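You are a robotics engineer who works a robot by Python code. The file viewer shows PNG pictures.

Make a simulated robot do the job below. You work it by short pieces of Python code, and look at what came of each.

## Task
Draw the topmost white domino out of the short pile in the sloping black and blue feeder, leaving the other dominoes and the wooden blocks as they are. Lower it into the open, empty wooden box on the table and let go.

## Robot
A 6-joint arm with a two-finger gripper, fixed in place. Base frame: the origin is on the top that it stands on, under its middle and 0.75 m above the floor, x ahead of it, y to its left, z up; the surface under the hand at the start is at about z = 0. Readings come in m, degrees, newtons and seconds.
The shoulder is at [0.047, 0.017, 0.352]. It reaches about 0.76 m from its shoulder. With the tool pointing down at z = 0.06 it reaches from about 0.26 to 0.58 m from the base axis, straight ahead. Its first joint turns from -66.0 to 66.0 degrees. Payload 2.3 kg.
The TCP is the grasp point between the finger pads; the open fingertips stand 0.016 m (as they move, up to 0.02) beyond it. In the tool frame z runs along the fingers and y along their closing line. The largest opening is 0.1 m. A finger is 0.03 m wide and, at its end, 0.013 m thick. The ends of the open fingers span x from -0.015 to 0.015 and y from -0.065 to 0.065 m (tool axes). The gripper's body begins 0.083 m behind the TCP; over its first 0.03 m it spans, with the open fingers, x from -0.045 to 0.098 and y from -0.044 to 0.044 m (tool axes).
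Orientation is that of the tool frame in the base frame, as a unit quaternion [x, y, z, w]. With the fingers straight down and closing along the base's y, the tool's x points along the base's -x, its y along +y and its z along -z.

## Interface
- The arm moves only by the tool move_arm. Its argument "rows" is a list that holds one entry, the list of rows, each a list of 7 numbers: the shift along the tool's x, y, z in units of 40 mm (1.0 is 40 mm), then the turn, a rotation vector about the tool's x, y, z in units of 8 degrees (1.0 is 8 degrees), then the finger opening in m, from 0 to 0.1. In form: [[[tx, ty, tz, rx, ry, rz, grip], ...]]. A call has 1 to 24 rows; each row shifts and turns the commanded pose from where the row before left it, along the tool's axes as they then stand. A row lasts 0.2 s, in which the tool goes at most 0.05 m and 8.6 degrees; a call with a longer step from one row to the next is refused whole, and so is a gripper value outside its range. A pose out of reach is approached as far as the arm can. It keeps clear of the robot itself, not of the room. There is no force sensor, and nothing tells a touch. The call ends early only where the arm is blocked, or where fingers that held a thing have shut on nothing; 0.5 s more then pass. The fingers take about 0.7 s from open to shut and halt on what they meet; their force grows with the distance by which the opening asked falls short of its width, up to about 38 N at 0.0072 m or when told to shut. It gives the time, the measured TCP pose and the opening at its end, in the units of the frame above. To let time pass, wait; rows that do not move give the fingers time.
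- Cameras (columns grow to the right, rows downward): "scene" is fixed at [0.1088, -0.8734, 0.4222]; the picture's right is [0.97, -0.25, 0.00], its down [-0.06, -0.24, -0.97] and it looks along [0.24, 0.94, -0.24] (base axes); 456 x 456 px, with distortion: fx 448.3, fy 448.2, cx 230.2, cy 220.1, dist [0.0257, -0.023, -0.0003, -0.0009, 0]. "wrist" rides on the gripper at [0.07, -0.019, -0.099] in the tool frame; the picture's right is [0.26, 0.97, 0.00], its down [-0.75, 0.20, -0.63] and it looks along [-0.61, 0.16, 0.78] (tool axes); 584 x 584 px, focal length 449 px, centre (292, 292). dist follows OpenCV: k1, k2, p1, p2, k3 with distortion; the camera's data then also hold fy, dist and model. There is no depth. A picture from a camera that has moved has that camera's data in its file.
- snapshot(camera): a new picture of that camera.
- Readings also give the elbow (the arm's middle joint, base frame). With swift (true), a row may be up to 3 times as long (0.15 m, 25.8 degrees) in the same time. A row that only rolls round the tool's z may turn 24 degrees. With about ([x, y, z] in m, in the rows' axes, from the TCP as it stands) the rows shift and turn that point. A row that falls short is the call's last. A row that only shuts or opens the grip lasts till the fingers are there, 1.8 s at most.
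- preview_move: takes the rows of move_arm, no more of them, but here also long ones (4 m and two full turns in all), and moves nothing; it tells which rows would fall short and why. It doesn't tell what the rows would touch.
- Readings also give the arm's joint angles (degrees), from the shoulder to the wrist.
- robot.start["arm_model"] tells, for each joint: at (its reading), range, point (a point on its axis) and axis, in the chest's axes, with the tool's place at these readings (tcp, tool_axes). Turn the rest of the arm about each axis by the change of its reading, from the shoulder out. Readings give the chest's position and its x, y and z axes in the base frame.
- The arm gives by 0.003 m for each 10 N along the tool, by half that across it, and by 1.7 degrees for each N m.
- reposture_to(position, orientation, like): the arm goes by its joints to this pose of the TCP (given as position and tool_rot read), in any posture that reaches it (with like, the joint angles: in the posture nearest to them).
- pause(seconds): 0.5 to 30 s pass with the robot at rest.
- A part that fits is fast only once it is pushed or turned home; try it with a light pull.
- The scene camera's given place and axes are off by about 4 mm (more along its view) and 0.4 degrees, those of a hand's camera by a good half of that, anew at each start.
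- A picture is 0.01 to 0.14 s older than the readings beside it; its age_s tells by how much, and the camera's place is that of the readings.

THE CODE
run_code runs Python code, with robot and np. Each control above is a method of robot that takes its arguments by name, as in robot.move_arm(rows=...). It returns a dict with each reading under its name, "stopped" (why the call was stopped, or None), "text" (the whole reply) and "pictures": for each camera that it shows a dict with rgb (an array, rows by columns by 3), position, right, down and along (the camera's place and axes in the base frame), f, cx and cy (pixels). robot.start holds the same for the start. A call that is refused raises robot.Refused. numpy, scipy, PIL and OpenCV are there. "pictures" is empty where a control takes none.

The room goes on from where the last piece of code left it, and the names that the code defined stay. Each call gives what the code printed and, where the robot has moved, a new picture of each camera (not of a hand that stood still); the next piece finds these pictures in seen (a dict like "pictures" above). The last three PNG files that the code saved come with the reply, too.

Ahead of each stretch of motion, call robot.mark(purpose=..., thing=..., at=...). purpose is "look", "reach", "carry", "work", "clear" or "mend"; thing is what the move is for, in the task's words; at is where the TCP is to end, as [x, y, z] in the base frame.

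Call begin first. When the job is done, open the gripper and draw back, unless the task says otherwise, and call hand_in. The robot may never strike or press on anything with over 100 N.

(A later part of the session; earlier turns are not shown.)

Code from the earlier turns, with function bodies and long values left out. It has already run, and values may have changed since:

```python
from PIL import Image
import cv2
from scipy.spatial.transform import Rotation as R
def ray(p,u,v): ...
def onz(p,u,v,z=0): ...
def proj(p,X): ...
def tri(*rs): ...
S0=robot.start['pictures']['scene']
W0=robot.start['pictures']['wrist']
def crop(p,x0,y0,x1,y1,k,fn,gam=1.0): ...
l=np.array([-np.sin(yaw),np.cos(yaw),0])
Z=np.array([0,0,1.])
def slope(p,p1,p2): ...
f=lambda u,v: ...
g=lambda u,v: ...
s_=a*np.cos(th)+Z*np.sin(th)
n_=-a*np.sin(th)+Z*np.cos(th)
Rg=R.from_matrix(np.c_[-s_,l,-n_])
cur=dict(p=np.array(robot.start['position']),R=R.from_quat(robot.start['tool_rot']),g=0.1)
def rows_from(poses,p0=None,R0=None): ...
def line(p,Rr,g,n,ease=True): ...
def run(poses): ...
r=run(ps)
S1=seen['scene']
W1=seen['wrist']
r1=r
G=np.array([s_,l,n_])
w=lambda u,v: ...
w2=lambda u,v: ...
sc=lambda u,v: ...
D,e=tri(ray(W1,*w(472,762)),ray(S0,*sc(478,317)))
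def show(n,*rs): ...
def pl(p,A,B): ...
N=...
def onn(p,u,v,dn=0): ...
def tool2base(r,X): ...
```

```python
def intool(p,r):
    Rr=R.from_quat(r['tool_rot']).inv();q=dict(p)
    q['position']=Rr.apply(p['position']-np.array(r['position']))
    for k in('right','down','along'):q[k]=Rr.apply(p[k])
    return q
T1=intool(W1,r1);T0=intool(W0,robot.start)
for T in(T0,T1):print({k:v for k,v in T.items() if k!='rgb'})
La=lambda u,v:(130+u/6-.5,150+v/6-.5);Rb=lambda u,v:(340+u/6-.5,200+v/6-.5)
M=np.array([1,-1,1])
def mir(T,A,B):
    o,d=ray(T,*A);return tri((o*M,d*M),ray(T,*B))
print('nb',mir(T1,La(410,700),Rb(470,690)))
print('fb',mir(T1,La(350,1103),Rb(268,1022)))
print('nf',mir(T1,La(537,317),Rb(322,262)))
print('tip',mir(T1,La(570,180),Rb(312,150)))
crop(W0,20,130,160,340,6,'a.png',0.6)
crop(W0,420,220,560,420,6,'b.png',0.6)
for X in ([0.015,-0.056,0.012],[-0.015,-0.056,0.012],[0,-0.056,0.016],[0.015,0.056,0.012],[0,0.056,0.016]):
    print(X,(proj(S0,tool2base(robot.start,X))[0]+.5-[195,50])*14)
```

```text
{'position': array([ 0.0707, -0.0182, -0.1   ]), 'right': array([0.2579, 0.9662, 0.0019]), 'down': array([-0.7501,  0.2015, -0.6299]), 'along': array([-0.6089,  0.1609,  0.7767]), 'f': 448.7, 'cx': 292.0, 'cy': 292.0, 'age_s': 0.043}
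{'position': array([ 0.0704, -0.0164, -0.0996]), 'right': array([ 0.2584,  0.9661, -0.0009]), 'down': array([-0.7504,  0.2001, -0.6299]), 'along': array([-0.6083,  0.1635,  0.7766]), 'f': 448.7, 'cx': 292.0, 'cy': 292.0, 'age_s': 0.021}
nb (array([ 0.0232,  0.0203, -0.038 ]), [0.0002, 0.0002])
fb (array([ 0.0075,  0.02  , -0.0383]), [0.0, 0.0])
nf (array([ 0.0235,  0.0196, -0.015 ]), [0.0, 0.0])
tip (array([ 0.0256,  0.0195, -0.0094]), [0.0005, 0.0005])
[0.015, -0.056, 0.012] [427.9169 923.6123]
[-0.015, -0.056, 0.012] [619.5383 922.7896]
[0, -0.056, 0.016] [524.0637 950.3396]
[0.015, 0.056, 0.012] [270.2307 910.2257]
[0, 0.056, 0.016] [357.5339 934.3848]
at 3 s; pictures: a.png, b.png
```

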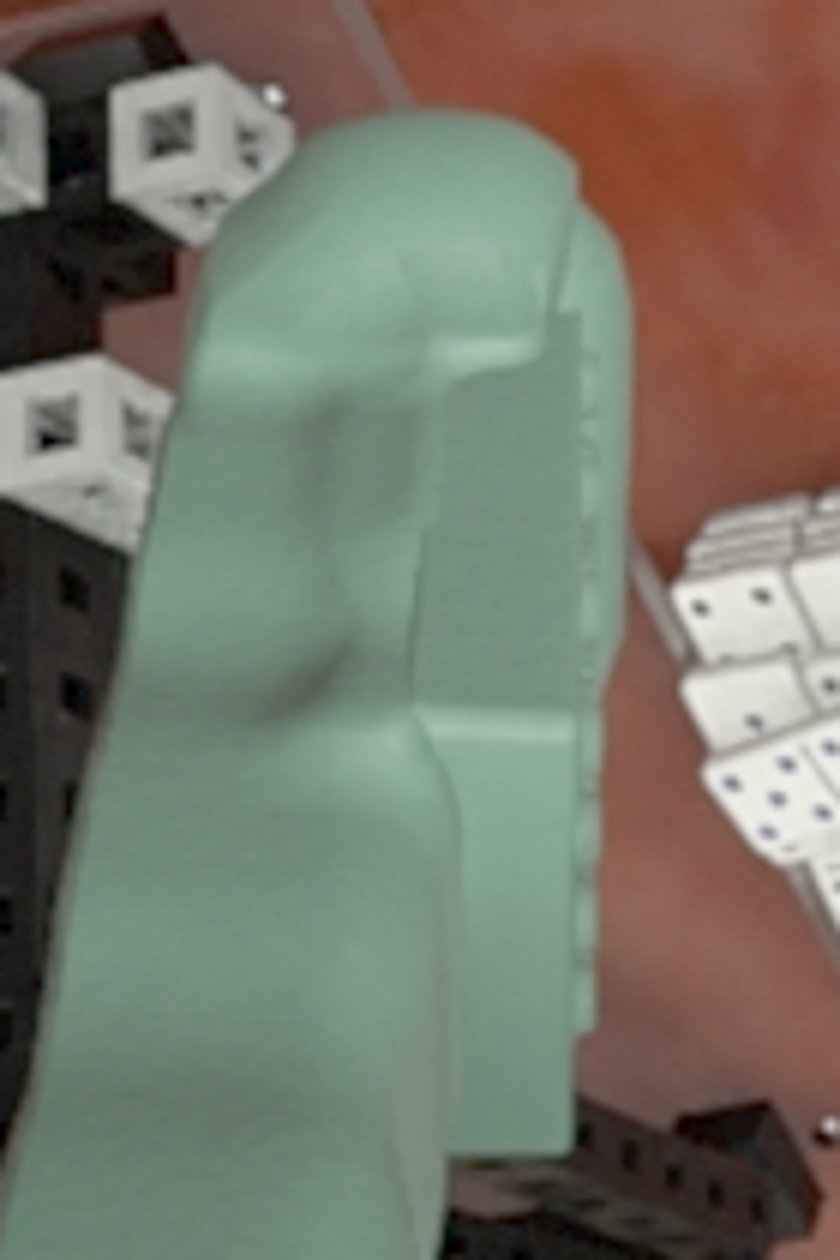

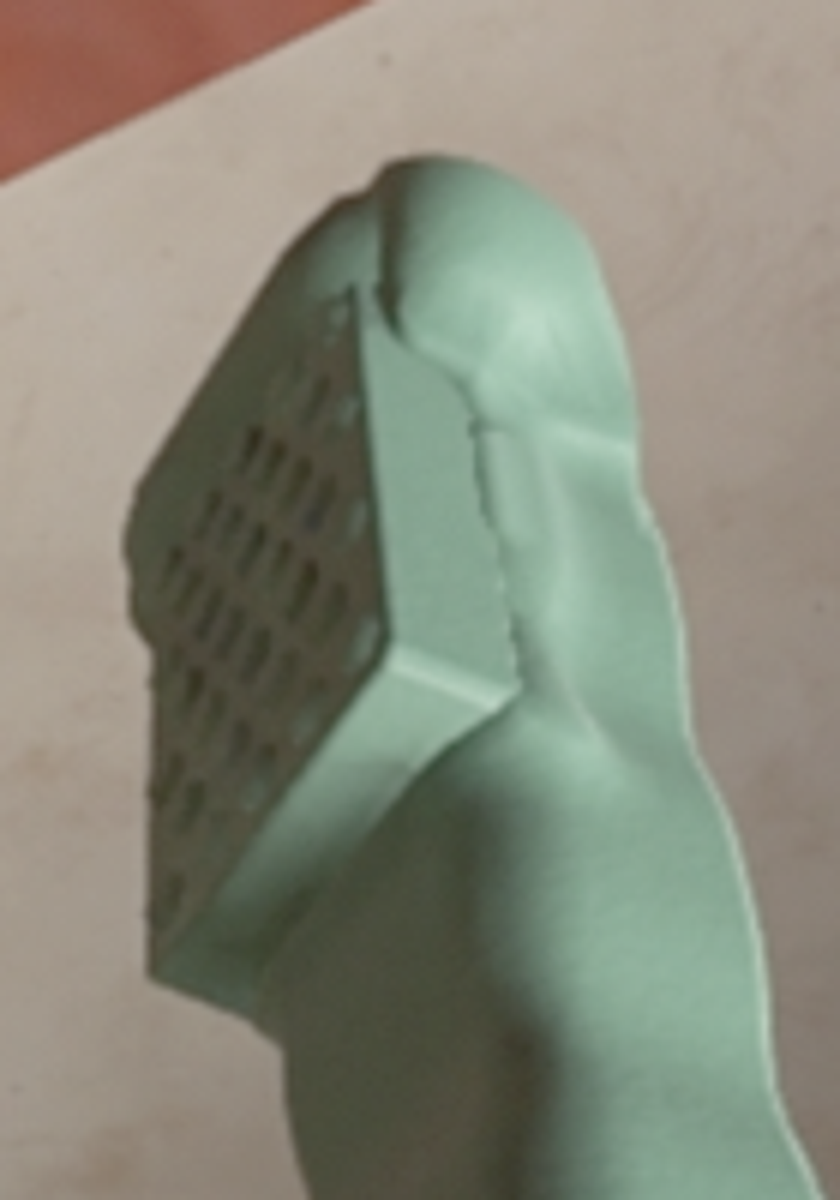

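```python
def avg(cam,n=6):
    rs=[robot.snapshot(camera=cam) for _ in range(n)]
    p=dict(rs[-1]['pictures'][cam]);p['rgbf']=np.mean([x['pictures'][cam]['rgb'].astype(float) for x in rs],0);p['rgb']=p['rgbf']
    return p,rs[-1]
W1,rr=avg('wrist');S1,_=avg('scene')
print(rr['text']);print({k:v for k,v in W1.items() if 'rgb' not in k})
def crop2(p,x0,y0,x1,y1,k,fn,lo=0,hi=255,gam=1,pts=None):
    im=np.clip((p['rgb'][y0:y1,x0:x1].astype(float)-lo)/(hi-lo),0,1)**gam
    im=np.clip(cv2.resize(im,None,fx=k,fy=k,interpolation=cv2.INTER_CUBIC)*255,0,255).astype(np.uint8).copy()
    if pts is not None:
        for q in pts: cv2.circle(im,tuple(int(round(x)) for x in (np.array(q)+.5-[x0,y0])*k),3,(255,0,0),-1)
    Image.fromarray(im).save(fn)
crop2(W1,160,160,250,290,9,'a.png',0,130,0.8)
crop2(W1,350,210,450,330,9,'b.png',5,65,0.9)
crop2(W0,430,235,540,345,9,'c.png',5,110,0.7)
```

```text
taken
{'position': array([ 0.4327, -0.2541,  0.2734]), 'right': array([-0.5873,  0.7846, -0.1989]), 'down': array([-0.0917,  0.1796,  0.9794]), 'along': array([ 0.8041,  0.5935, -0.0335]), 'f': 448.7, 'cx': 292.0, 'cy': 292.0, 'age_s': 0.021}
at 3 s; pictures: a.png, b.png, c.png
```

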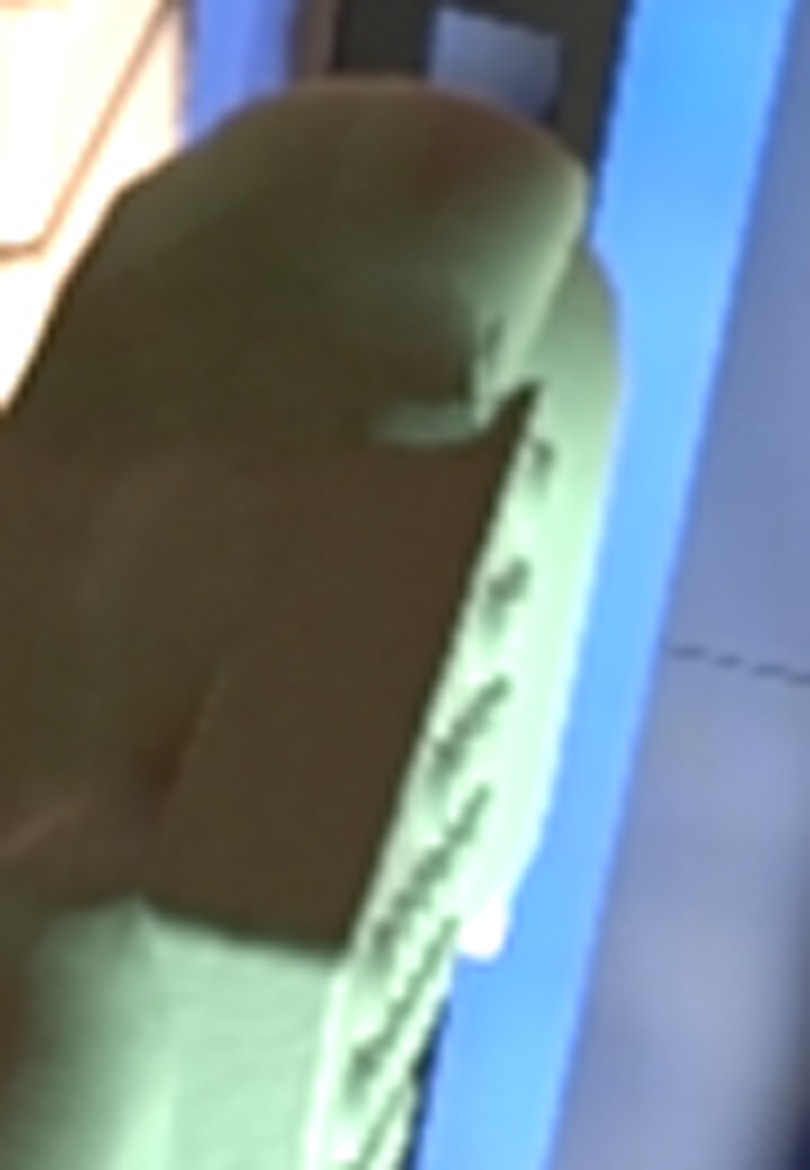

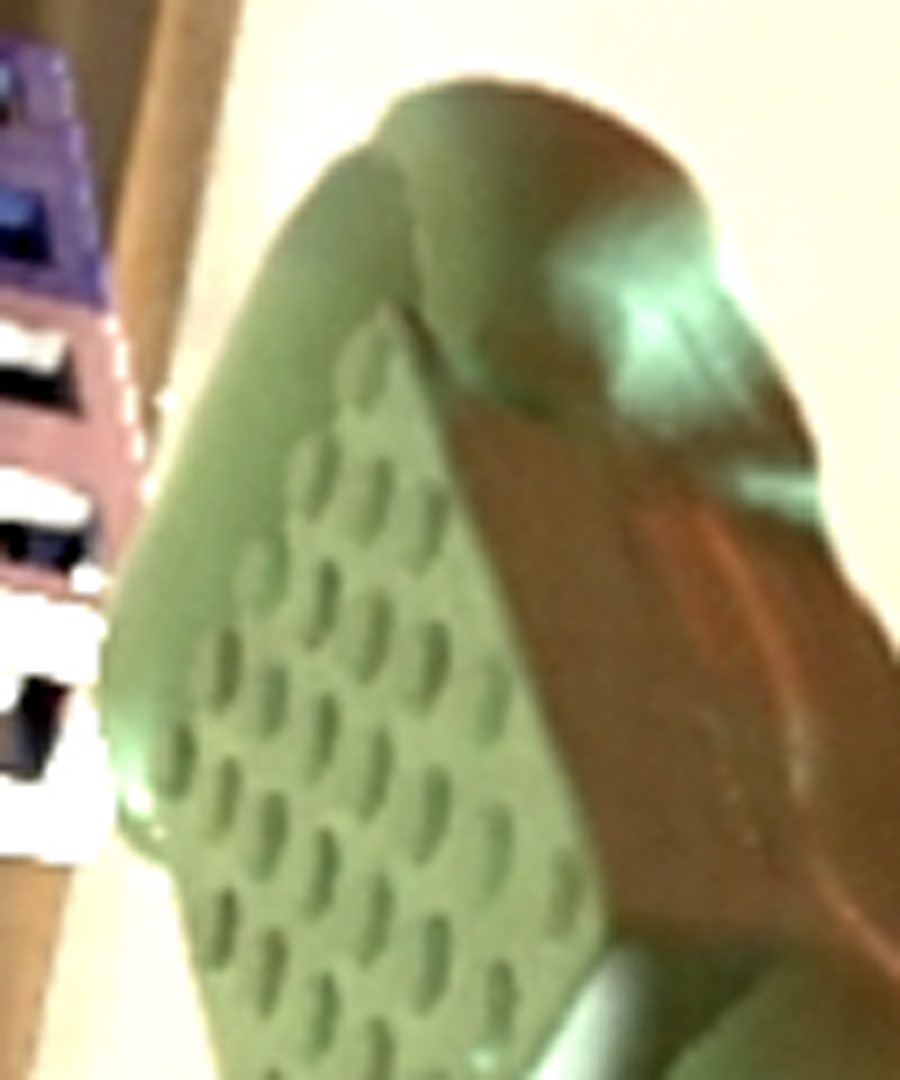

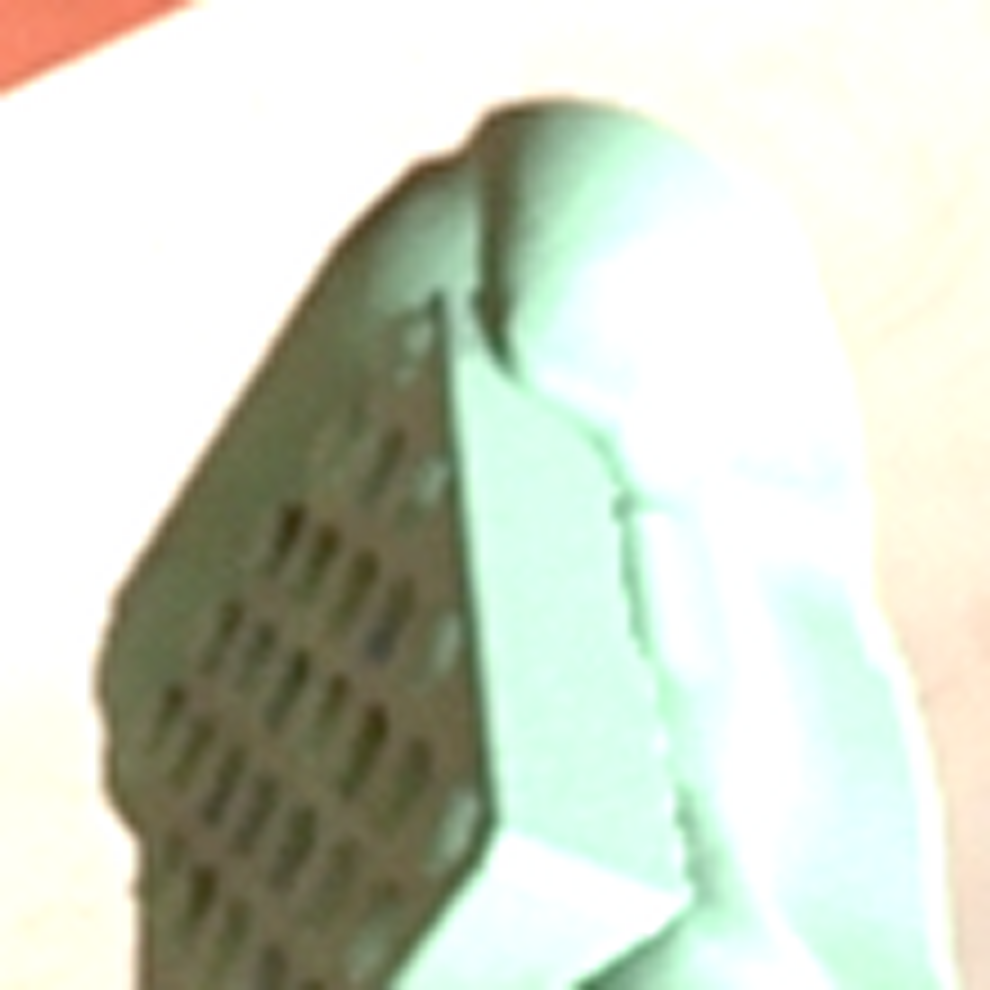

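```python
from scipy.optimize import least_squares
L0=lambda u,v:(20+u/6-.5,130+v/6-.5);R0_=lambda u,v:(420+u/6-.5,220+v/6-.5)
obs={0:([L0(575,712),L0(572,1155),L0(580,312)],[R0_(392,645),R0_(148,975),R0_(355,287)]),
     1:([La(410,700),La(350,1103),La(537,317)],[Rb(470,690),Rb(268,1022),Rb(322,262)])}
Rc=np.array([T1['right'],T1['down'],T1['along']])
def camT(x):
    A=R.from_rotvec(x[3:6]).apply(Rc)
    return dict(position=np.array([0.0703,-0.0187,-0.0995])+x[:3],right=A[0],down=A[1],along=A[2],f=448.7,cx=291.5,cy=291.5)
def fpts(x,k,P=None):
    hw,yb,zb,yf,zf,py,pz,ang=x[6:14]
    if P is None:P=np.array([[hw,yb,zb],[-hw,yb,zb],[hw,yf,zf]])
    if k==0:P=R.from_rotvec([-ang,0,0]).apply(P-[0,py,pz])+[0,py,pz]
    return P
def res(x):
    c=camT(x);o=[]
    for k in(0,1):
        P=fpts(x,k);o+=[(proj(c,P*M)-obs[k][0]).ravel()/0.6,(proj(c,P)-obs[k][1]).ravel()/0.6]
    return np.concatenate(o+[x[:3]/0.0015,x[3:6]/0.003])
x0=np.r_[np.zeros(6),0.01,0.0258,-0.021,0.025,0.0086,0.03,-0.07,0.3]
so=least_squares(res,x0,x_scale=0.001);xf=so.x;print(xf,np.degrees(xf[-1]),np.abs(so.fun).max())
print(fpts(xf,0),fpts(xf,1))
c=camT(xf)
def ony(c,u,v,y):
    o,d=ray(c,u,v);return o+d*(y-o[1])/d[1]
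def onzz(c,u,v,z):
    o,d=ray(c,u,v);return o+d*(z-o[2])/d[2]
for q in [(390,75),(585,185),(595,250),(622,340),(620,400),(590,590),(550,790),(535,850),(490,920)]:
    print('L',q,onzz(c,160+q[0]/9-.5,160+q[1]/9-.5,0.013))
for q in [(480,75),(375,140),(290,215),(200,390),(110,590),(100,700),(120,820),(170,870)]:
    print('R',q,onzz(c,350+q[0]/9-.5,210+q[1]/9-.5,0.014))
print(fpts(xf,0,np.array([[0,0.0222,0.013]])))
```

```text
[-0.0006 -0.0019  0.      0.0036 -0.0003  0.0001  0.0104  0.0255 -0.0217
  0.0247  0.0071  0.0332 -0.0752  0.3172] 18.172223539316978 2.9406401634496624
[[ 0.0104  0.0425 -0.022 ]
 [-0.0104  0.0425 -0.022 ]
 [ 0.0104  0.0508  0.0057]] [[ 0.0104  0.0255 -0.0217]
 [-0.0104  0.0255 -0.0217]
 [ 0.0104  0.0247  0.0071]]
L (390, 75) [ 0.0161 -0.0308  0.013 ]
L (585, 185) [ 0.0142 -0.0247  0.013 ]
L (595, 250) [ 0.0122 -0.024   0.013 ]
L (622, 340) [ 0.0094 -0.0227  0.013 ]
L (620, 400) [ 0.0074 -0.0224  0.013 ]
L (590, 590) [ 0.0005 -0.0222  0.013 ]
L (550, 790) [-0.0075 -0.0222  0.013 ]
L (535, 850) [-0.01   -0.0223  0.013 ]
L (490, 920) [-0.0132 -0.0233  0.013 ]
R (480, 75) [0.0155 0.0267 0.014 ]
R (375, 140) [0.0124 0.0244 0.014 ]
R (290, 215) [0.009  0.0228 0.014 ]
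R (200, 390) [0.0018 0.0225 0.014 ]
R (110, 590) [-0.0069  0.0226  0.014 ]
R (100, 700) [-0.0117  0.024   0.014 ]
R (120, 820) [-0.0168  0.0267  0.014 ]
R (170, 870) [-0.0186  0.0293  0.014 ]
[[0.     0.0502 0.012 ]]
at 3 s; pictures: none, as the robot has not moved
```

```python
CT=camT(xf)
def fix(p):
    A=np.array([p['right'],p['down'],p['along']])
    Rt=R.from_matrix(A.T@Rc); o=p['position']-Rt.apply([0.0703,-0.0187,-0.0995])
    q=dict(p);q['position']=o+Rt.apply(CT['position']);q['cx']=q['cy']=291.5
    for k in('right','down','along'):q[k]=Rt.apply(CT[k])
    q['tp']=o;q['tR']=Rt
    return q
V1=fix(W1);V0=fix(W0);print(V1['tp'],cur['p'],V0['tp'])
SE,e=tri(ray(V1,*w(485,695)),ray(S0,*sc(462,341)));print(SE,e,V1['tR'].inv().apply(SE-V1['tp']))
off=cur['p']-V1['tp']
tgt=SE+0.0128*s_+0.045*n_+off
robot.mark(purpose='reach',thing='topmost white domino',at=[float(x) for x in tgt])
r2=run(line(tgt,Rg,0.038,4))
```

```text
[ 0.5324 -0.1823  0.2633] [ 0.533  -0.1824  0.263 ] [0.3535 0.1297 0.4174]
[ 0.5978 -0.1583  0.1819] [0.0007, 0.0007] [ 0.0178 -0.0082  0.1053]
time: 4.1
position: [0.5735, -0.1699, 0.2209]
tool_rot: [-0.213, 0.881, 0.098, 0.412]
gripper_width: 0.039
joint angles: [29.6, 52.9, 0.0, 81.7, 75.8, 41.3, -115.9]
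elbow: [0.2618, -0.1519, 0.509]
joints allow a turn about the tool's z of: [280.0, -50.0]
chest position: [0.0005, 0.0001, 0.3525]
chest axes: [[1.0, 0.0, 0.0], [0.0, 1.0, 0.0], [0.0, 0.0, 1.0]]
stopped None err [-0.0016  0.0005  0.0006] [ 0.0986 -0.0872 -0.1292]
at 4 s; pictures: scene, wrist
```

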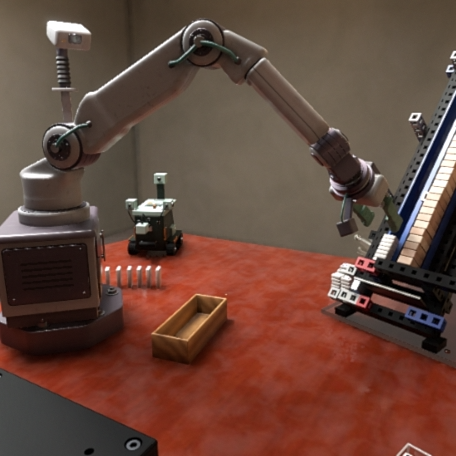

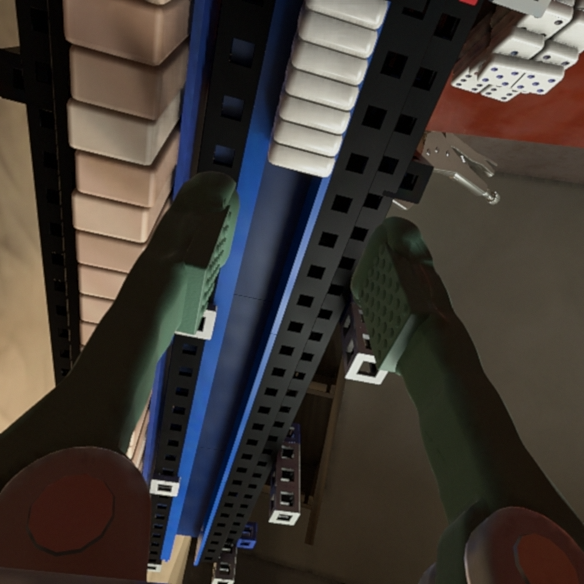

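```python
W2,_=avg('wrist',4);S2,_=avg('scene',4);V2=fix(W2);print(V2['tp'],cur['p'])
crop(W2,250,60,390,200,8,'a.png',0.8)
crop(W2,0,0,584,584,2,'b.png',0.55)
crop(S2,350,190,430,270,12,'c.png',0.7)
print((proj(V2,SE)[0]+.5-[250,60])*8)
```

```text
[ 0.5746 -0.1707  0.2194] [ 0.5751 -0.1704  0.2203]
[474.2252 836.7224]
at 4 s; pictures: a.png, b.png, c.png
```

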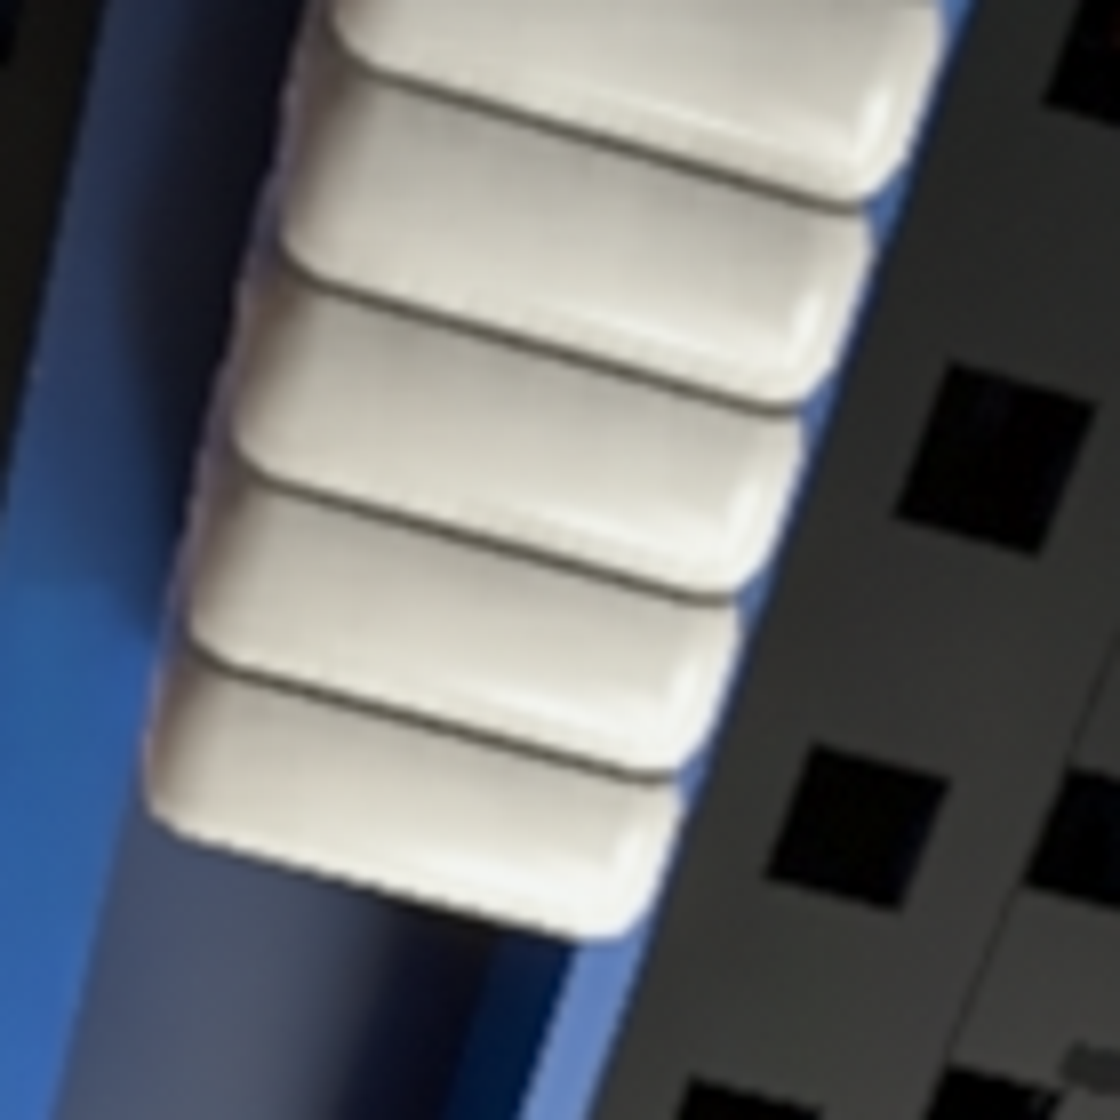

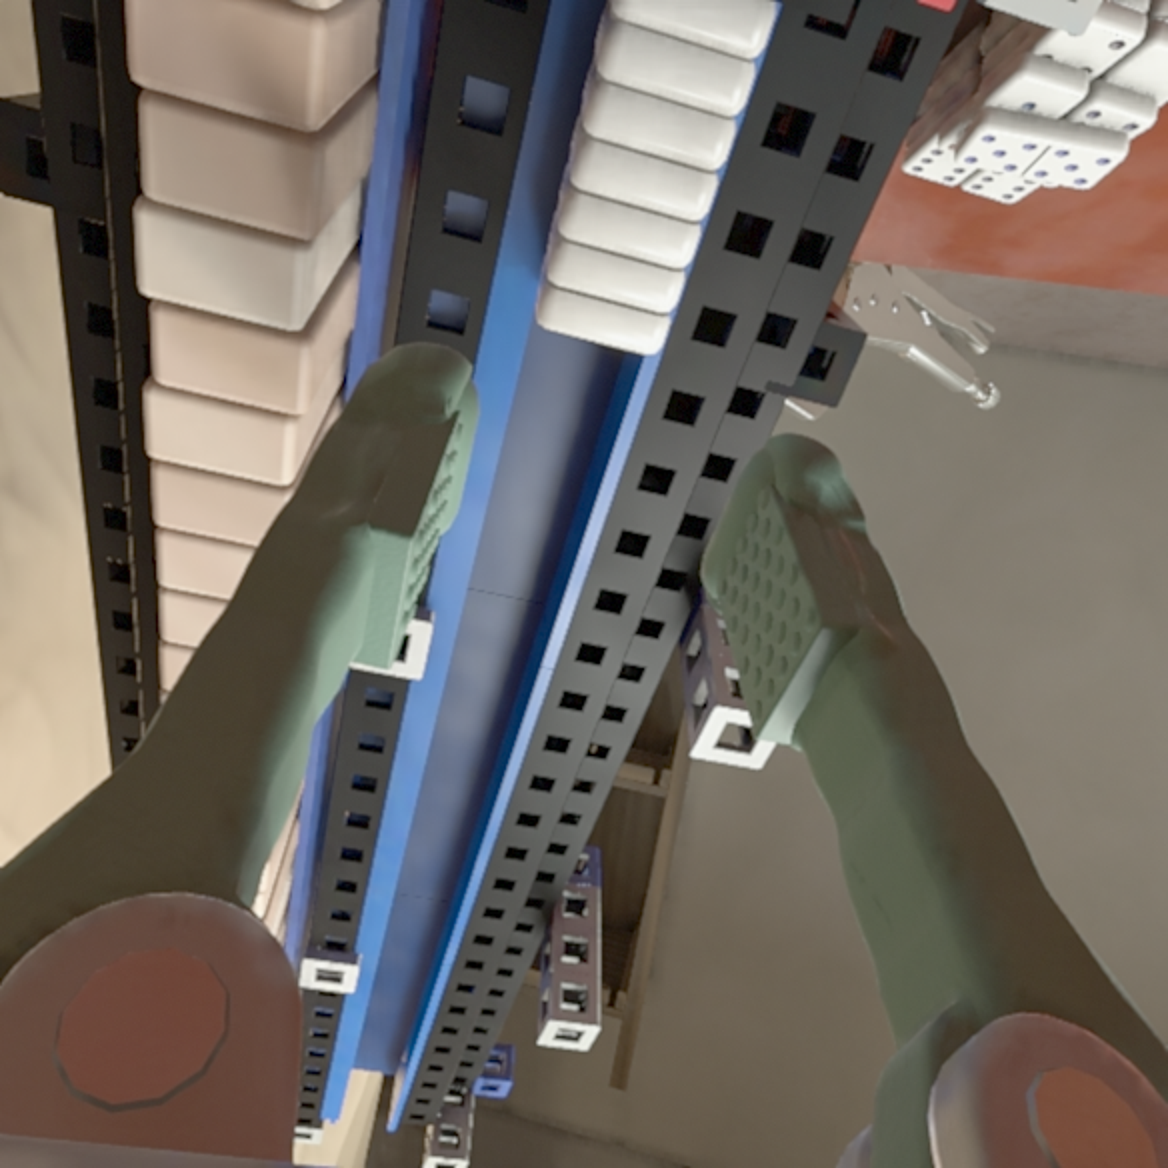

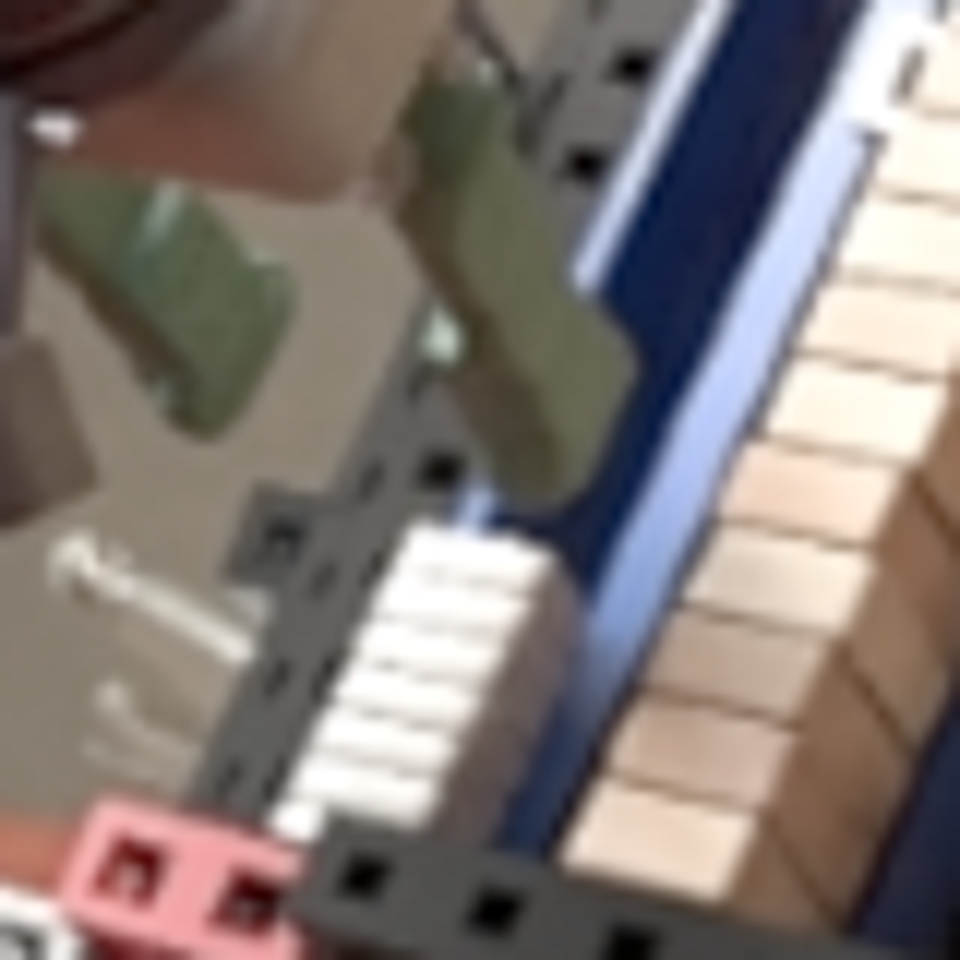

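```python
wb=lambda u,v:(250+u/8-.5,60+v/8-.5)
def st(n,*rs):
    X,e=tri(*rs);print(n,X,'tool2',V2['tR'].inv().apply(X-V2['tp']),e);return X
pairs={'seam1':((485,695),(435,720)),'seam1R':((672,738),(672,778)),'seam1L':((290,633),(195,652)),'seam2':((525,535),(490,545)),'seam3':((568,373),(548,350)),'seam4':((610,200),(607,143)),'top':((450,843),(385,892)),
'holeA':((945,522),(996,458)),'holeB':((845,847),(858,828))}
PX={k:st(k,ray(V1,*w(*A)),ray(V2,*wb(*B))) for k,(A,B) in pairs.items()}
for k,(A,B) in {'holeC':((647,285),(683,408)),'holeR':((453,193),(448,311)),'holeR2':((466,110),(465,216)),'floorjointL':((468,464),(470,590)),'railjoint':((538,524),(548,667)),'wood':((340,182),(300,332)),'post':((694,580),(734,738)),'post2':((559,890),(568,1034))}.items():
    PX[k]=st(k,ray(V1,*w2(*A)),ray(V2,*w2(*B)))
sd=lambda X:(proj(S2,X)+.5-[350,190])*12
print('seam1',sd(PX['seam1']),(462,581));print('holeC',sd(PX['holeC']),(440,470));print('wood',sd(PX['wood']),(722,523))
print('post',(proj(S0,PX['post'])-f(320,630))*12,(proj(S0,PX['post2'])-f(461,347))*12)
tp=np.array([[x,y,z] for x in(0.015,-0.015) for y in(0.025,-0.025) for z in (0.013,)]+[[0,0.025,0.02],[0,-0.025,0.02],[0.0104,-0.024,-0.0217]])
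crop2(S2,350,190,430,270,12,'c.png',gam=0.7,pts=list(proj(S2,V2['tp']+V2['tR'].apply(tp)))+[proj(S2,X)[0] for X in PX.values()])
```

```text
seam1 [ 0.6255 -0.1421  0.1659] tool2 [0.0034 0.0024 0.0791] [0.0005, 0.0005]
seam1R [ 0.617  -0.1331  0.1669] tool2 [0.0048 0.0142 0.0758] [0.0003, 0.0003]
seam1L [ 0.6295 -0.1543  0.1665] tool2 [ 0.0043 -0.0103  0.0772] [0.0005, 0.0005]
seam2 [ 0.6184 -0.1459  0.1597] tool2 [0.0133 0.0023 0.0769] [0.0005, 0.0005]
seam3 [ 0.616  -0.1466  0.1507] tool2 [0.0218 0.0028 0.0808] [0.0004, 0.0004]
seam4 [ 0.6127 -0.1481  0.1421] tool2 [0.0307 0.003  0.0836] [0.0004, 0.0004]
top [ 0.629  -0.1404  0.1739] tool2 [-0.0052  0.0022  0.0769] [0.0006, 0.0006]
holeA [ 0.6251 -0.1089  0.138 ] tool2 [0.0151 0.0321 0.1083] [0.0, 0.0]
holeB [ 0.6361 -0.1037  0.1561] tool2 [-0.0066  0.0317  0.106 ] [0.0002, 0.0002]
holeC [ 0.6474 -0.0987  0.1737] tool2 [-0.028   0.031   0.1041] [0.0002, 0.0002]
holeR [ 0.6592 -0.1603  0.1699] tool2 [-0.0136 -0.0292  0.0932] [0.0008, 0.0008]
holeR2 [ 0.6498 -0.1655  0.1526] tool2 [ 0.0065 -0.0295  0.0961] [0.0007, 0.0007]
floorjointL [ 0.7214 -0.106   0.2293] tool2 [-0.1107 -0.0095  0.1161] [0.0001, 0.0001]
railjoint [ 0.6927 -0.0907  0.2468] tool2 [-0.1122  0.0172  0.0907] [0.0006, 0.0006]
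wood [ 0.6276 -0.1996  0.1935] tool2 [-0.002  -0.0498  0.0428] [0.0009, 0.0009]
post [ 0.652  -0.0518  0.2553] tool2 [-0.1069  0.0703  0.0709] [0.0001, 0.0001]
post2 [0.7619 0.0057 0.4008] tool2 [-0.2981  0.0709  0.0721] [0.0004, 0.0004]
seam1 [[544.812  639.9548]] (462, 581)
holeC [[511.0908 514.0892]] (440, 470)
wood [[800.2234 571.8134]] (722, 523)
post [[58.5505 22.7255]] [[59.107   5.7457]]
at 4 s; pictures: c.png
```

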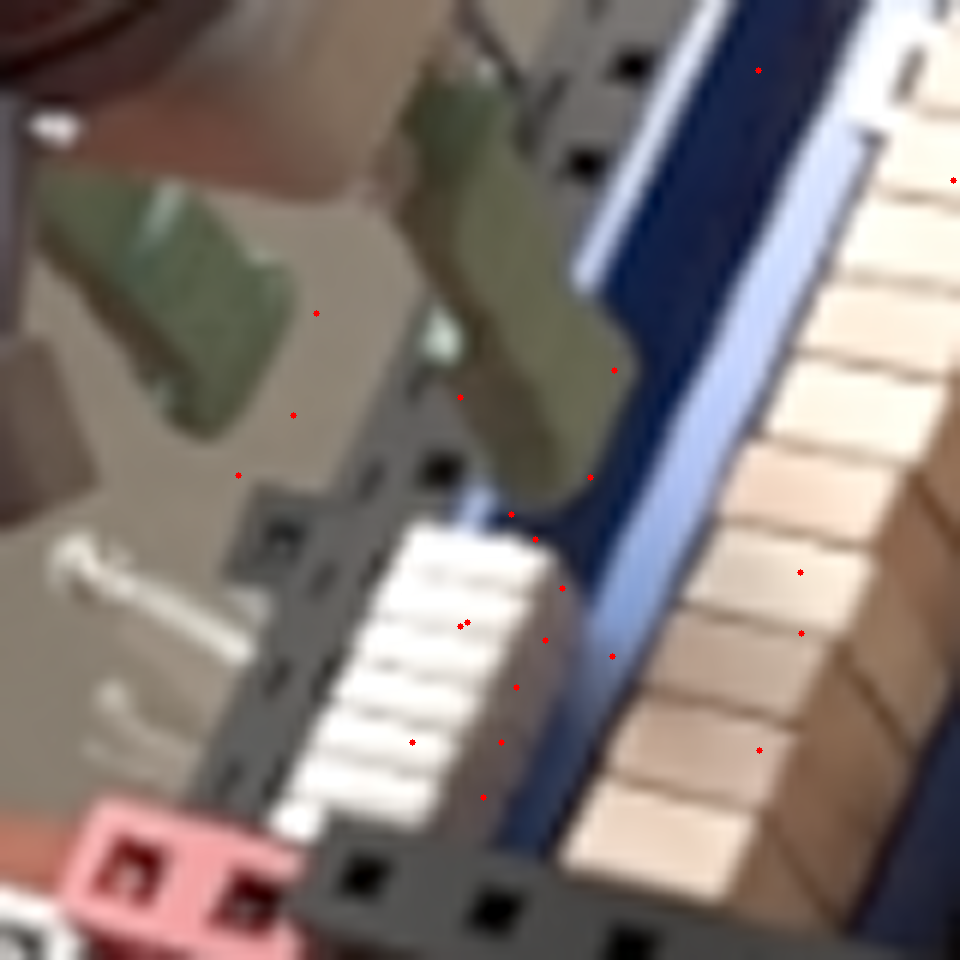

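```python
def holec(p,u,v,rad):
    x0,y0=int(round(u-rad)),int(round(v-rad));n=2*rad+1
    im=p['rgb'][y0:y0+n,x0:x0+n].astype(np.float32).mean(2)
    im=cv2.resize(im,None,fx=8,fy=8,interpolation=cv2.INTER_LINEAR)
    bg=np.median(np.r_[im[0],im[-1]]);lo=np.percentile(im,3)
    m=(im<(bg+lo)/2).astype(np.uint8)
    cs,_=cv2.findContours(m,cv2.RETR_EXTERNAL,cv2.CHAIN_APPROX_NONE);h=cv2.convexHull(max(cs,key=cv2.contourArea));mm=cv2.moments(h)
    return (x0+(mm['m10']/mm['m00']+.5)/8-.5,y0+(mm['m01']/mm['m00']+.5)/8-.5)
H1={(-3,0):(725,40),(-2,0):(696,130),(-1,0):(670,211),(0,0):(647,285),(1,0):(627,350),(2,0):(608,410),(3,0):(590,465),(4,0):(575,515),(5,0):(560,561),(6,0):(546,604),(7,0):(533,644),(8,0):(521,681),(10,0):(500,747),(12,0):(482,805),
(-2,1):(752,151),(-1,1):(727,224),(1,1):(682,349),(2,1):(662,404),(4,1):(627,502),(5,1):(611,545),(6,1):(597,586),(8,1):(571,659)}
H2={(-3,0):(789,129),(-2,0):(749,235),(-1,0):(714,327),(0,0):(683,408),(1,0):(656,480),(2,0):(632,544),(3,0):(610,602),(4,0):(590,654),(5,0):(573,701),(6,0):(557,744),(7,0):(542,784),(8,0):(528,820),(10,0):(504,884),(12,0):(482,940),
(-2,1):(810,248),(-1,1):(777,329),(1,1):(717,467),(4,1):(649,628),(5,1):(631,672),(6,1):(613,713),(8,1):(584,787)}
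O1={k:holec(W1,*w2(*q),16 if k[0]<0 else 12 if k[0]<4 else 8) for k,q in H1.items()}
O2={k:holec(W2,*w2(*q),18 if k[0]<0 else 13 if k[0]<4 else 9) for k,q in H2.items()}
print(np.array([np.array(O1[k])-w2(*H1[k]) for k in H1]).round(1).T);print(np.array([np.array(O2[k])-w2(*H2[k]) for k in H2]).round(1).T)
def caps(g,zc):
    ph=np.random.RandomState(0).randn(3000,3);ph/=np.linalg.norm(ph,axis=1)[:,None]
    P=ph*0.0066;P[:,0]+=np.sign(P[:,0])*0.0086
    return [P+[0,sg*(g/2+0.0068),zc] for sg in(1,-1)]
def outline(S,V,g,zc,off):
    o=[]
    for P in caps(g,zc):
        q=proj(S,V['tp']+V['tR'].apply(P))+off
        o+=list(cv2.convexHull(q.astype(np.float32))[:,0][::3])
    return o
crop2(S2,355,200,410,245,18,'a.png',gam=0.7,pts=outline(S2,V2,0.038,0.0135,[-2.6,-3.0]))
crop2(S1,335,175,395,220,18,'b.png',gam=0.7,pts=outline(S1,V1,0.045,0.0135,[-2.6,-3.0]))
crop2(S0,200,90,245,125,20,'c.png',gam=0.7,pts=outline(S0,V0,0.1,0.0098,[-3.4,-3.0]))
```

```text
[[-0.1  0.1  0.6  0.3 -0.1 -0.1  0.3 -0.2  0.   0.3  0.5  0.7  0.8  0.6
   0.3 -0.2 -0.1  0.2  0.3  0.4  0.2  0.4]
 [ 0.3  0.4  0.7 -0.2  0.2  0.2  0.1  0.3  0.4  0.3  0.1  0.   0.2  0.2
   0.4  0.1  0.5  1.   0.3  0.6  0.3  0.1]]
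[[-0.3 -0.2 -0.   0.2  0.2  0.1  0.3  0.4  0.  -0.1  0.   0.1  0.1  0.7
   0.5 -0.3  0.5  0.5  0.1  0.4 -0.3]
 [ 0.3 -0.1 -0.  -0.1 -0.1  0.1 -0.   0.   0.1  0.2 -0.   0.1  0.4  0.1
   0.5  0.6  0.4  0.1  0.5  0.5 -0.2]]
at 4 s; pictures: a.png, b.png, c.png
```

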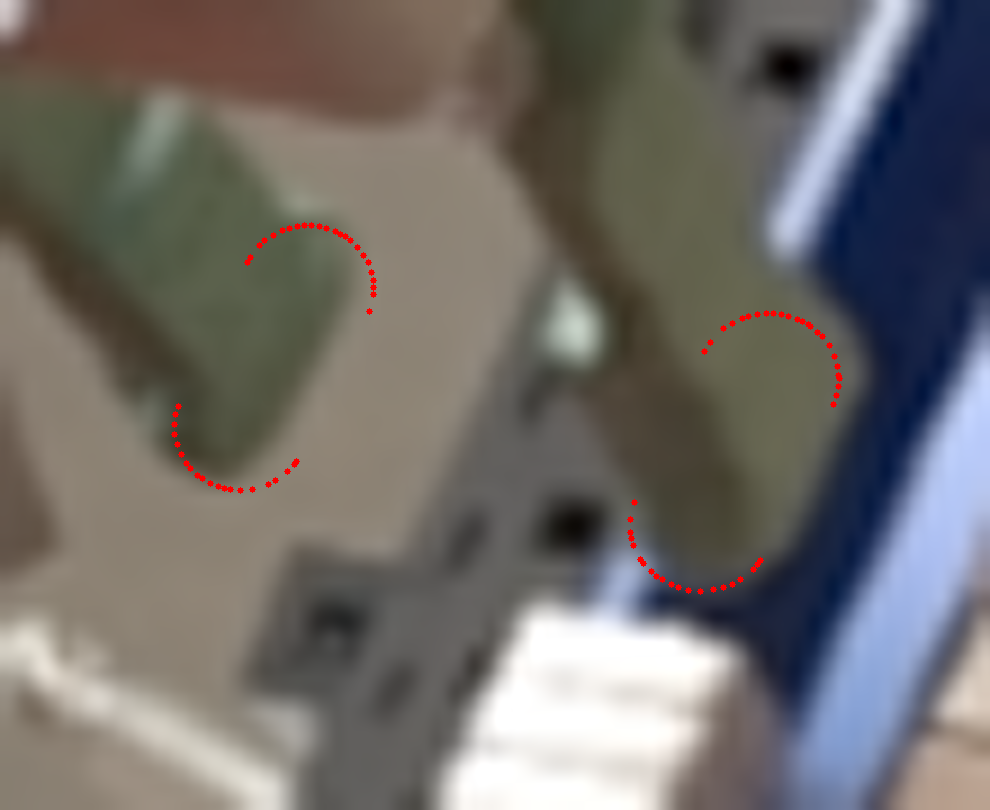

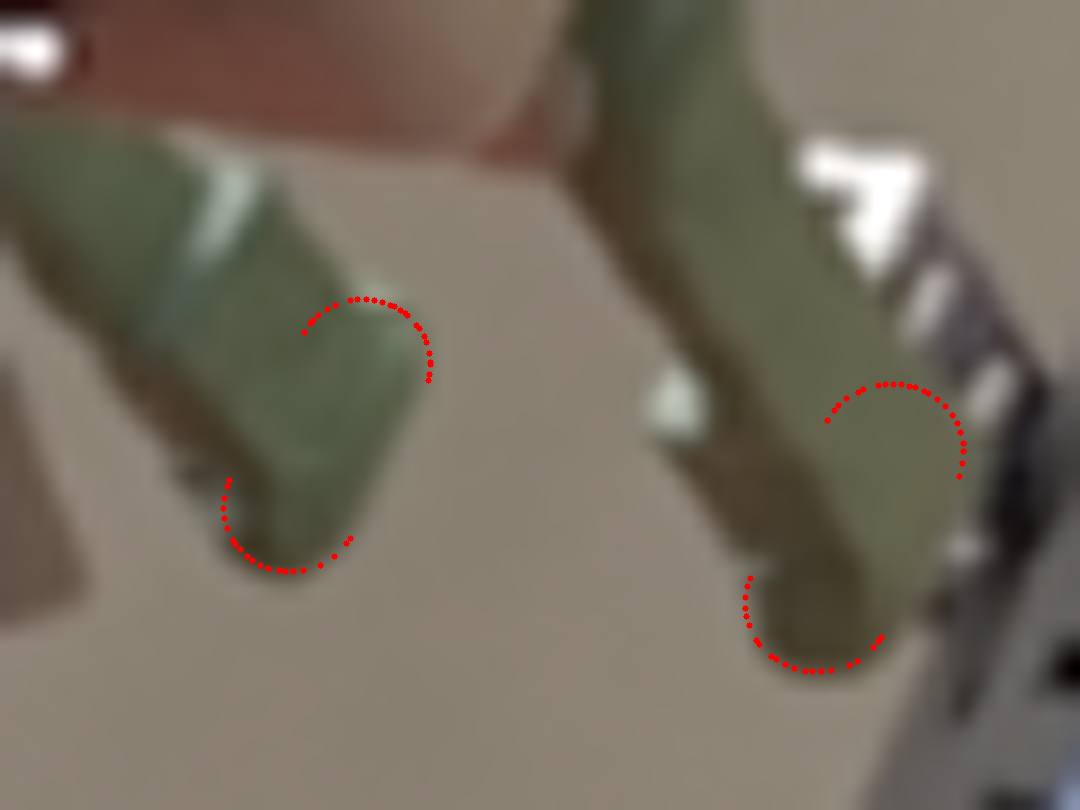

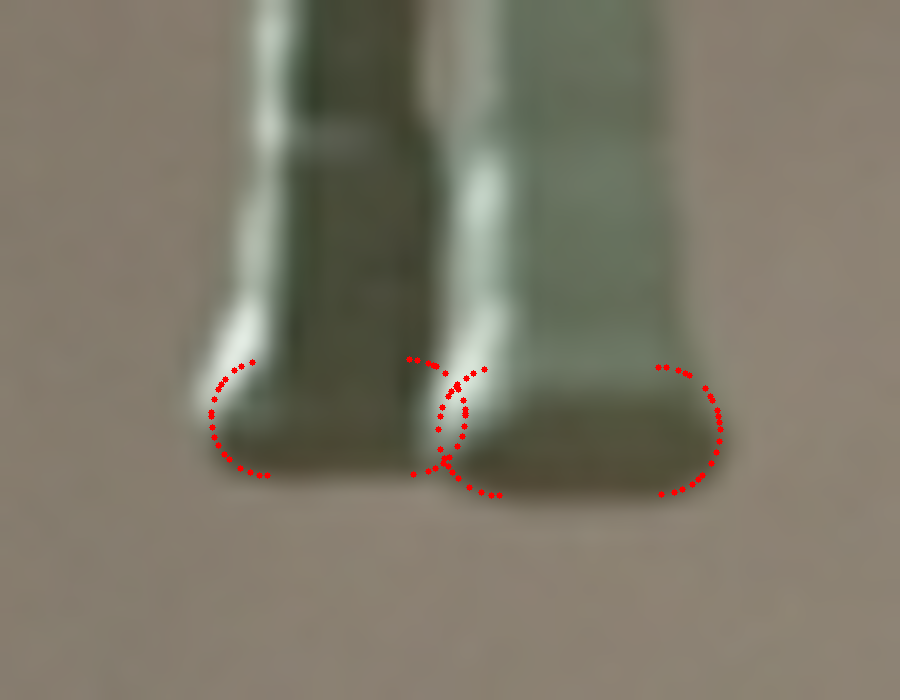

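```python
s2c=lambda u,v:(350+u/12-.5,190+v/12-.5)
Ws=[W0,W1,W2];Vs=[V0,V1,V2];HO={1:O1,2:O2}
reads=[robot.start,r1,r2]
tipobs=[proj(S0,V['tp']+V['tR'].apply([0,0,zc]))[0]+o for V,zc,o in zip(Vs,(0.0098,0.0135,0.0135),([-3.4,-3.0],[-2.5,-3.0],[-2.55,-3.8]))]
HS={(0,0):sc(440,230),(1,0):sc(490,128),(2,0):sc(538,24),(3,0):s2c(586,163),(4,0):s2c(634,64)}
feat={k:{1:w(*A),2:wb(*B)} for k,(A,B) in pairs.items() if 'hole' not in k}
for k,q in dict(seam1=(462,341),seam2=(440,387),seam3=(418,432),seam4=(393,478)).items():feat[k]['s']=sc(*q)
for k,(A,B) in {'holeR':((453,193),(448,311)),'holeR2':((466,110),(465,216)),'floorjointL':((468,464),(470,590)),'railjoint':((538,524),(548,667)),'wood':((340,182),(300,332)),'post':((694,580),(734,738)),'post2':((559,890),(568,1034))}.items():
    feat[k]={1:w2(*A),2:w2(*B)}
feat['post']['s']=f(320,630);feat['post'][0]=g(10,1087);feat['post2']['s']=f(461,347);feat['wood']['s']=sc(722,283)
for i,(A,B) in enumerate([((135,1052),(192,207)),((176,1058),(12,190)),((205,957),(115,402))]):feat['wb%d'%i]={'s':f(*A),0:g(*B)}
def pert(p,dt,dr,about=None):
    q=dict(p);Rr=R.from_rotvec(dr);c0=p['position'] if about is None else about
    q['position']=c0+Rr.apply(p['position']-c0)+dt
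    for k in('right','down','along'):q[k]=Rr.apply(p[k])
    return q
def BA():
    nV=len(Vs);keys=list(feat)
    X0=[tri(*[ray(S0 if c=='s' else Vs[c],*q) for c,q in feat[k].items()])[0] for k in keys]
    def unpack(x):
        cams={'s':pert(S0,x[14:17],x[17:20])};c=camT(x[:14]);T=[]
        for i,V in enumerate(Vs):
            d=x[20+6*i:26+6*i];tp=V['tp']+d[:3];tR=R.from_rotvec(d[3:])*V['tR']
            q=dict(c);q['position']=tp+tR.apply(c['position']);q['tp']=tp;q['tR']=tR
            for k in('right','down','along'):q[k]=tR.apply(c[k])
            cams[i]=q
        b=20+6*nV
        return cams,x[b:b+7],dict(zip(keys,x[b+7:].reshape(-1,3)))
    def rs(x):
        cams,h,X=unpack(x);o=[res(x[:14]),x[14:17]/0.005,x[17:20]/0.007]
        for i in range(nV):
            d=x[20+6*i:26+6*i];o+=[d[:3]/0.0007,d[3:]/0.002]
            if i<len(tipobs):o.append((proj(cams['s'],cams[i]['tp']+cams[i]['tR'].apply([0,0,0.0098 if i==0 else 0.0135]))[0]-tipobs[i])/0.45)
        GG=R.from_rotvec(h[3:6]).apply(G)
        for c,ob in list(HO.items())+[('s',HS)]:
            ij=np.array(list(ob));P=h[:3]+h[6]*ij@GG[:2]
            o.append((proj(cams[c],P)-np.array(list(ob.values()))).ravel()/0.35)
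        for k in keys:
            for c,q in feat[k].items():o.append((proj(cams[c],X[k])[0]-q)/0.7)
        return np.concatenate(o)
    x0=np.r_[xf,np.zeros(6+6*nV),0.635,-0.107,0.18,0.02,np.ravel(X0)]
    so=least_squares(rs,x0,x_scale=0.001,loss='soft_l1',f_scale=2)
    cams,h,X=unpack(so.x);print('cost',so.cost,len(so.fun),'\n',so.x[:14],'\n',so.x[14:20+6*nV].reshape(-1,6),'\n',h)
    C=cams[nV-1];it=lambda P:C['tR'].inv().apply(P-C['tp'])
    for k in keys:print(k,X[k],it(X[k]))
    print('hole0',it(h[:3]),'axes in tool\n',C['tR'].inv().apply(R.from_rotvec(h[3:6]).apply(G)))
    return cams,h,X
cams,h,X=BA()
```

```text
Traceback (most recent call last):
  File "code16", line 48, in <module>
    cams,h,X=BA()
             ~~^^
  File "code16", line 42, in BA
    so=least_squares(rs,x0,x_scale=0.001,loss='soft_l1',f_scale=2)
  File "code16", line 39, in rs
    for c,q in feat[k].items():o.append((proj(cams[c],X[k])[0]-q)/0.7)
                                                      ~^^^
KeyError: 'wb2'
at 4 s; pictures: none, as the robot has not moved
```

```python
def BA():
    nV=len(Vs);keys=list(feat)
    X0=[tri(*[ray(S0 if c=='s' else Vs[c],*q) for c,q in feat[k].items()])[0] for k in keys]
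    def unpack(x):
        cams={'s':pert(S0,x[14:17],x[17:20])};c=camT(x[:14]);T=[]
        for i,V in enumerate(Vs):
            d=x[20+6*i:26+6*i];tp=V['tp']+d[:3];tR=R.from_rotvec(d[3:])*V['tR']
            q=dict(c);q['position']=tp+tR.apply(c['position']);q['tp']=tp;q['tR']=tR
            for k in('right','down','along'):q[k]=tR.apply(c[k])
            cams[i]=q
        b=20+6*nV
        return cams,x[b:b+7],dict(zip(keys,x[b+7:].reshape(-1,3)))
    def rs(x):
        cams,h,X=unpack(x);o=[res(x[:14]),x[14:17]/0.005,x[17:20]/0.007]
        for i in range(nV):
            d=x[20+6*i:26+6*i];o+=[d[:3]/0.0007,d[3:]/0.002]
            if i<len(tipobs):o.append((proj(cams['s'],cams[i]['tp']+cams[i]['tR'].apply([0,0,0.0098 if i==0 else 0.0135]))[0]-tipobs[i])/0.45)
        GG=R.from_rotvec(h[3:6]).apply(G)
        for c,ob in list(HO.items())+[('s',HS)]:
            ij=np.array(list(ob));P=h[:3]+h[6]*ij@GG[:2]
            o.append((proj(cams[c],P)-np.array(list(ob.values()))).ravel()/0.35)
        for k in keys:
            for c,q in feat[k].items():o.append((proj(cams[c],X[k])[0]-q)/0.7)
        return np.concatenate(o)
    x0=np.r_[xf,np.zeros(6+6*nV),0.635,-0.107,0.18,0,0,0,0.02,np.ravel(X0)]
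    so=least_squares(rs,x0,x_scale=0.001,loss='soft_l1',f_scale=2,max_nfev=60)
    cams,h,X=unpack(so.x);print('cost',so.cost,len(so.fun),so.status,'\n',so.x[:14],'\n',so.x[14:20+6*nV].reshape(-1,6),'\n',h)
    C=cams[nV-1];it=lambda P:C['tR'].inv().apply(P-C['tp'])
    for k in keys:print(k,X[k],it(X[k]))
    print('hole0',it(h[:3]),'axes in tool\n',C['tR'].inv().apply(R.from_rotvec(h[3:6]).apply(G)))
    return cams,h,X
cams,h,X=BA()
```

```text
cost 431.26859333742755 240 2 
 [ 0.0002 -0.0021 -0.0011  0.0036  0.001   0.0009  0.0105  0.0258 -0.0218
  0.025   0.0075  0.0334 -0.076   0.3165] 
 [[ 0.0005  0.0012 -0.0032 -0.0031  0.0016 -0.0068]
 [-0.0002 -0.0001  0.     -0.0001  0.0002 -0.0005]
 [ 0.0003 -0.0008 -0.0006 -0.0016 -0.0004 -0.0003]
 [-0.0001  0.0008  0.0007  0.0011  0.0006  0.0005]] 
 [ 0.6332 -0.1098  0.1787 -0.3317 -0.1649 -0.4363  0.0203]
seam1 [ 0.6099 -0.1523  0.173 ] [ 0.0106 -0.0004  0.0605]
seam1R [ 0.603  -0.1435  0.1735] [0.0116 0.0105 0.0586]
seam1L [ 0.6143 -0.163   0.1732] [ 0.0112 -0.012   0.0597]
seam2 [ 0.6034 -0.1558  0.1674] [ 0.0197 -0.0005  0.0585]
seam3 [ 0.599  -0.1578  0.1606] [ 0.028  -0.0004  0.0592]
seam4 [ 0.5937 -0.1607  0.1544] [ 0.0366 -0.0005  0.0586]
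top [ 0.615  -0.1496  0.1795] [ 0.0019 -0.0004  0.0608]
holeR [ 0.6448 -0.1671  0.175 ] [-0.0066 -0.0296  0.0779]
holeR2 [ 0.6327 -0.1733  0.1606] [ 0.0133 -0.0296  0.0768]
floorjointL [ 0.7087 -0.1132  0.23  ] [-0.101  -0.011   0.1048]
railjoint [ 0.6817 -0.0984  0.2467] [-0.1028  0.0145  0.0808]
wood [ 0.6182 -0.2029  0.1962] [ 0.0031 -0.0493  0.0337]
post [ 0.6426 -0.0612  0.2548] [-0.0976  0.0655  0.0618]
post2 [ 0.7514 -0.0034  0.3955] [-0.2846  0.0669  0.0654]
wb0 [ 0.5306 -0.0989  0.0476] [0.1361 0.0836 0.106 ]
wb1 [ 0.5312 -0.1382  0.0607] [0.1374 0.0483 0.0842]
wb2 [ 0.5652 -0.1007  0.0963] [0.0796 0.066  0.0976]
hole0 [-0.0196  0.0267  0.0876] axes in tool
 [[-1.     -0.0006  0.0032]
 [ 0.0012  0.8407  0.5414]
 [-0.003   0.5414 -0.8407]]
at 4 s; pictures: none, as the robot has not moved
```

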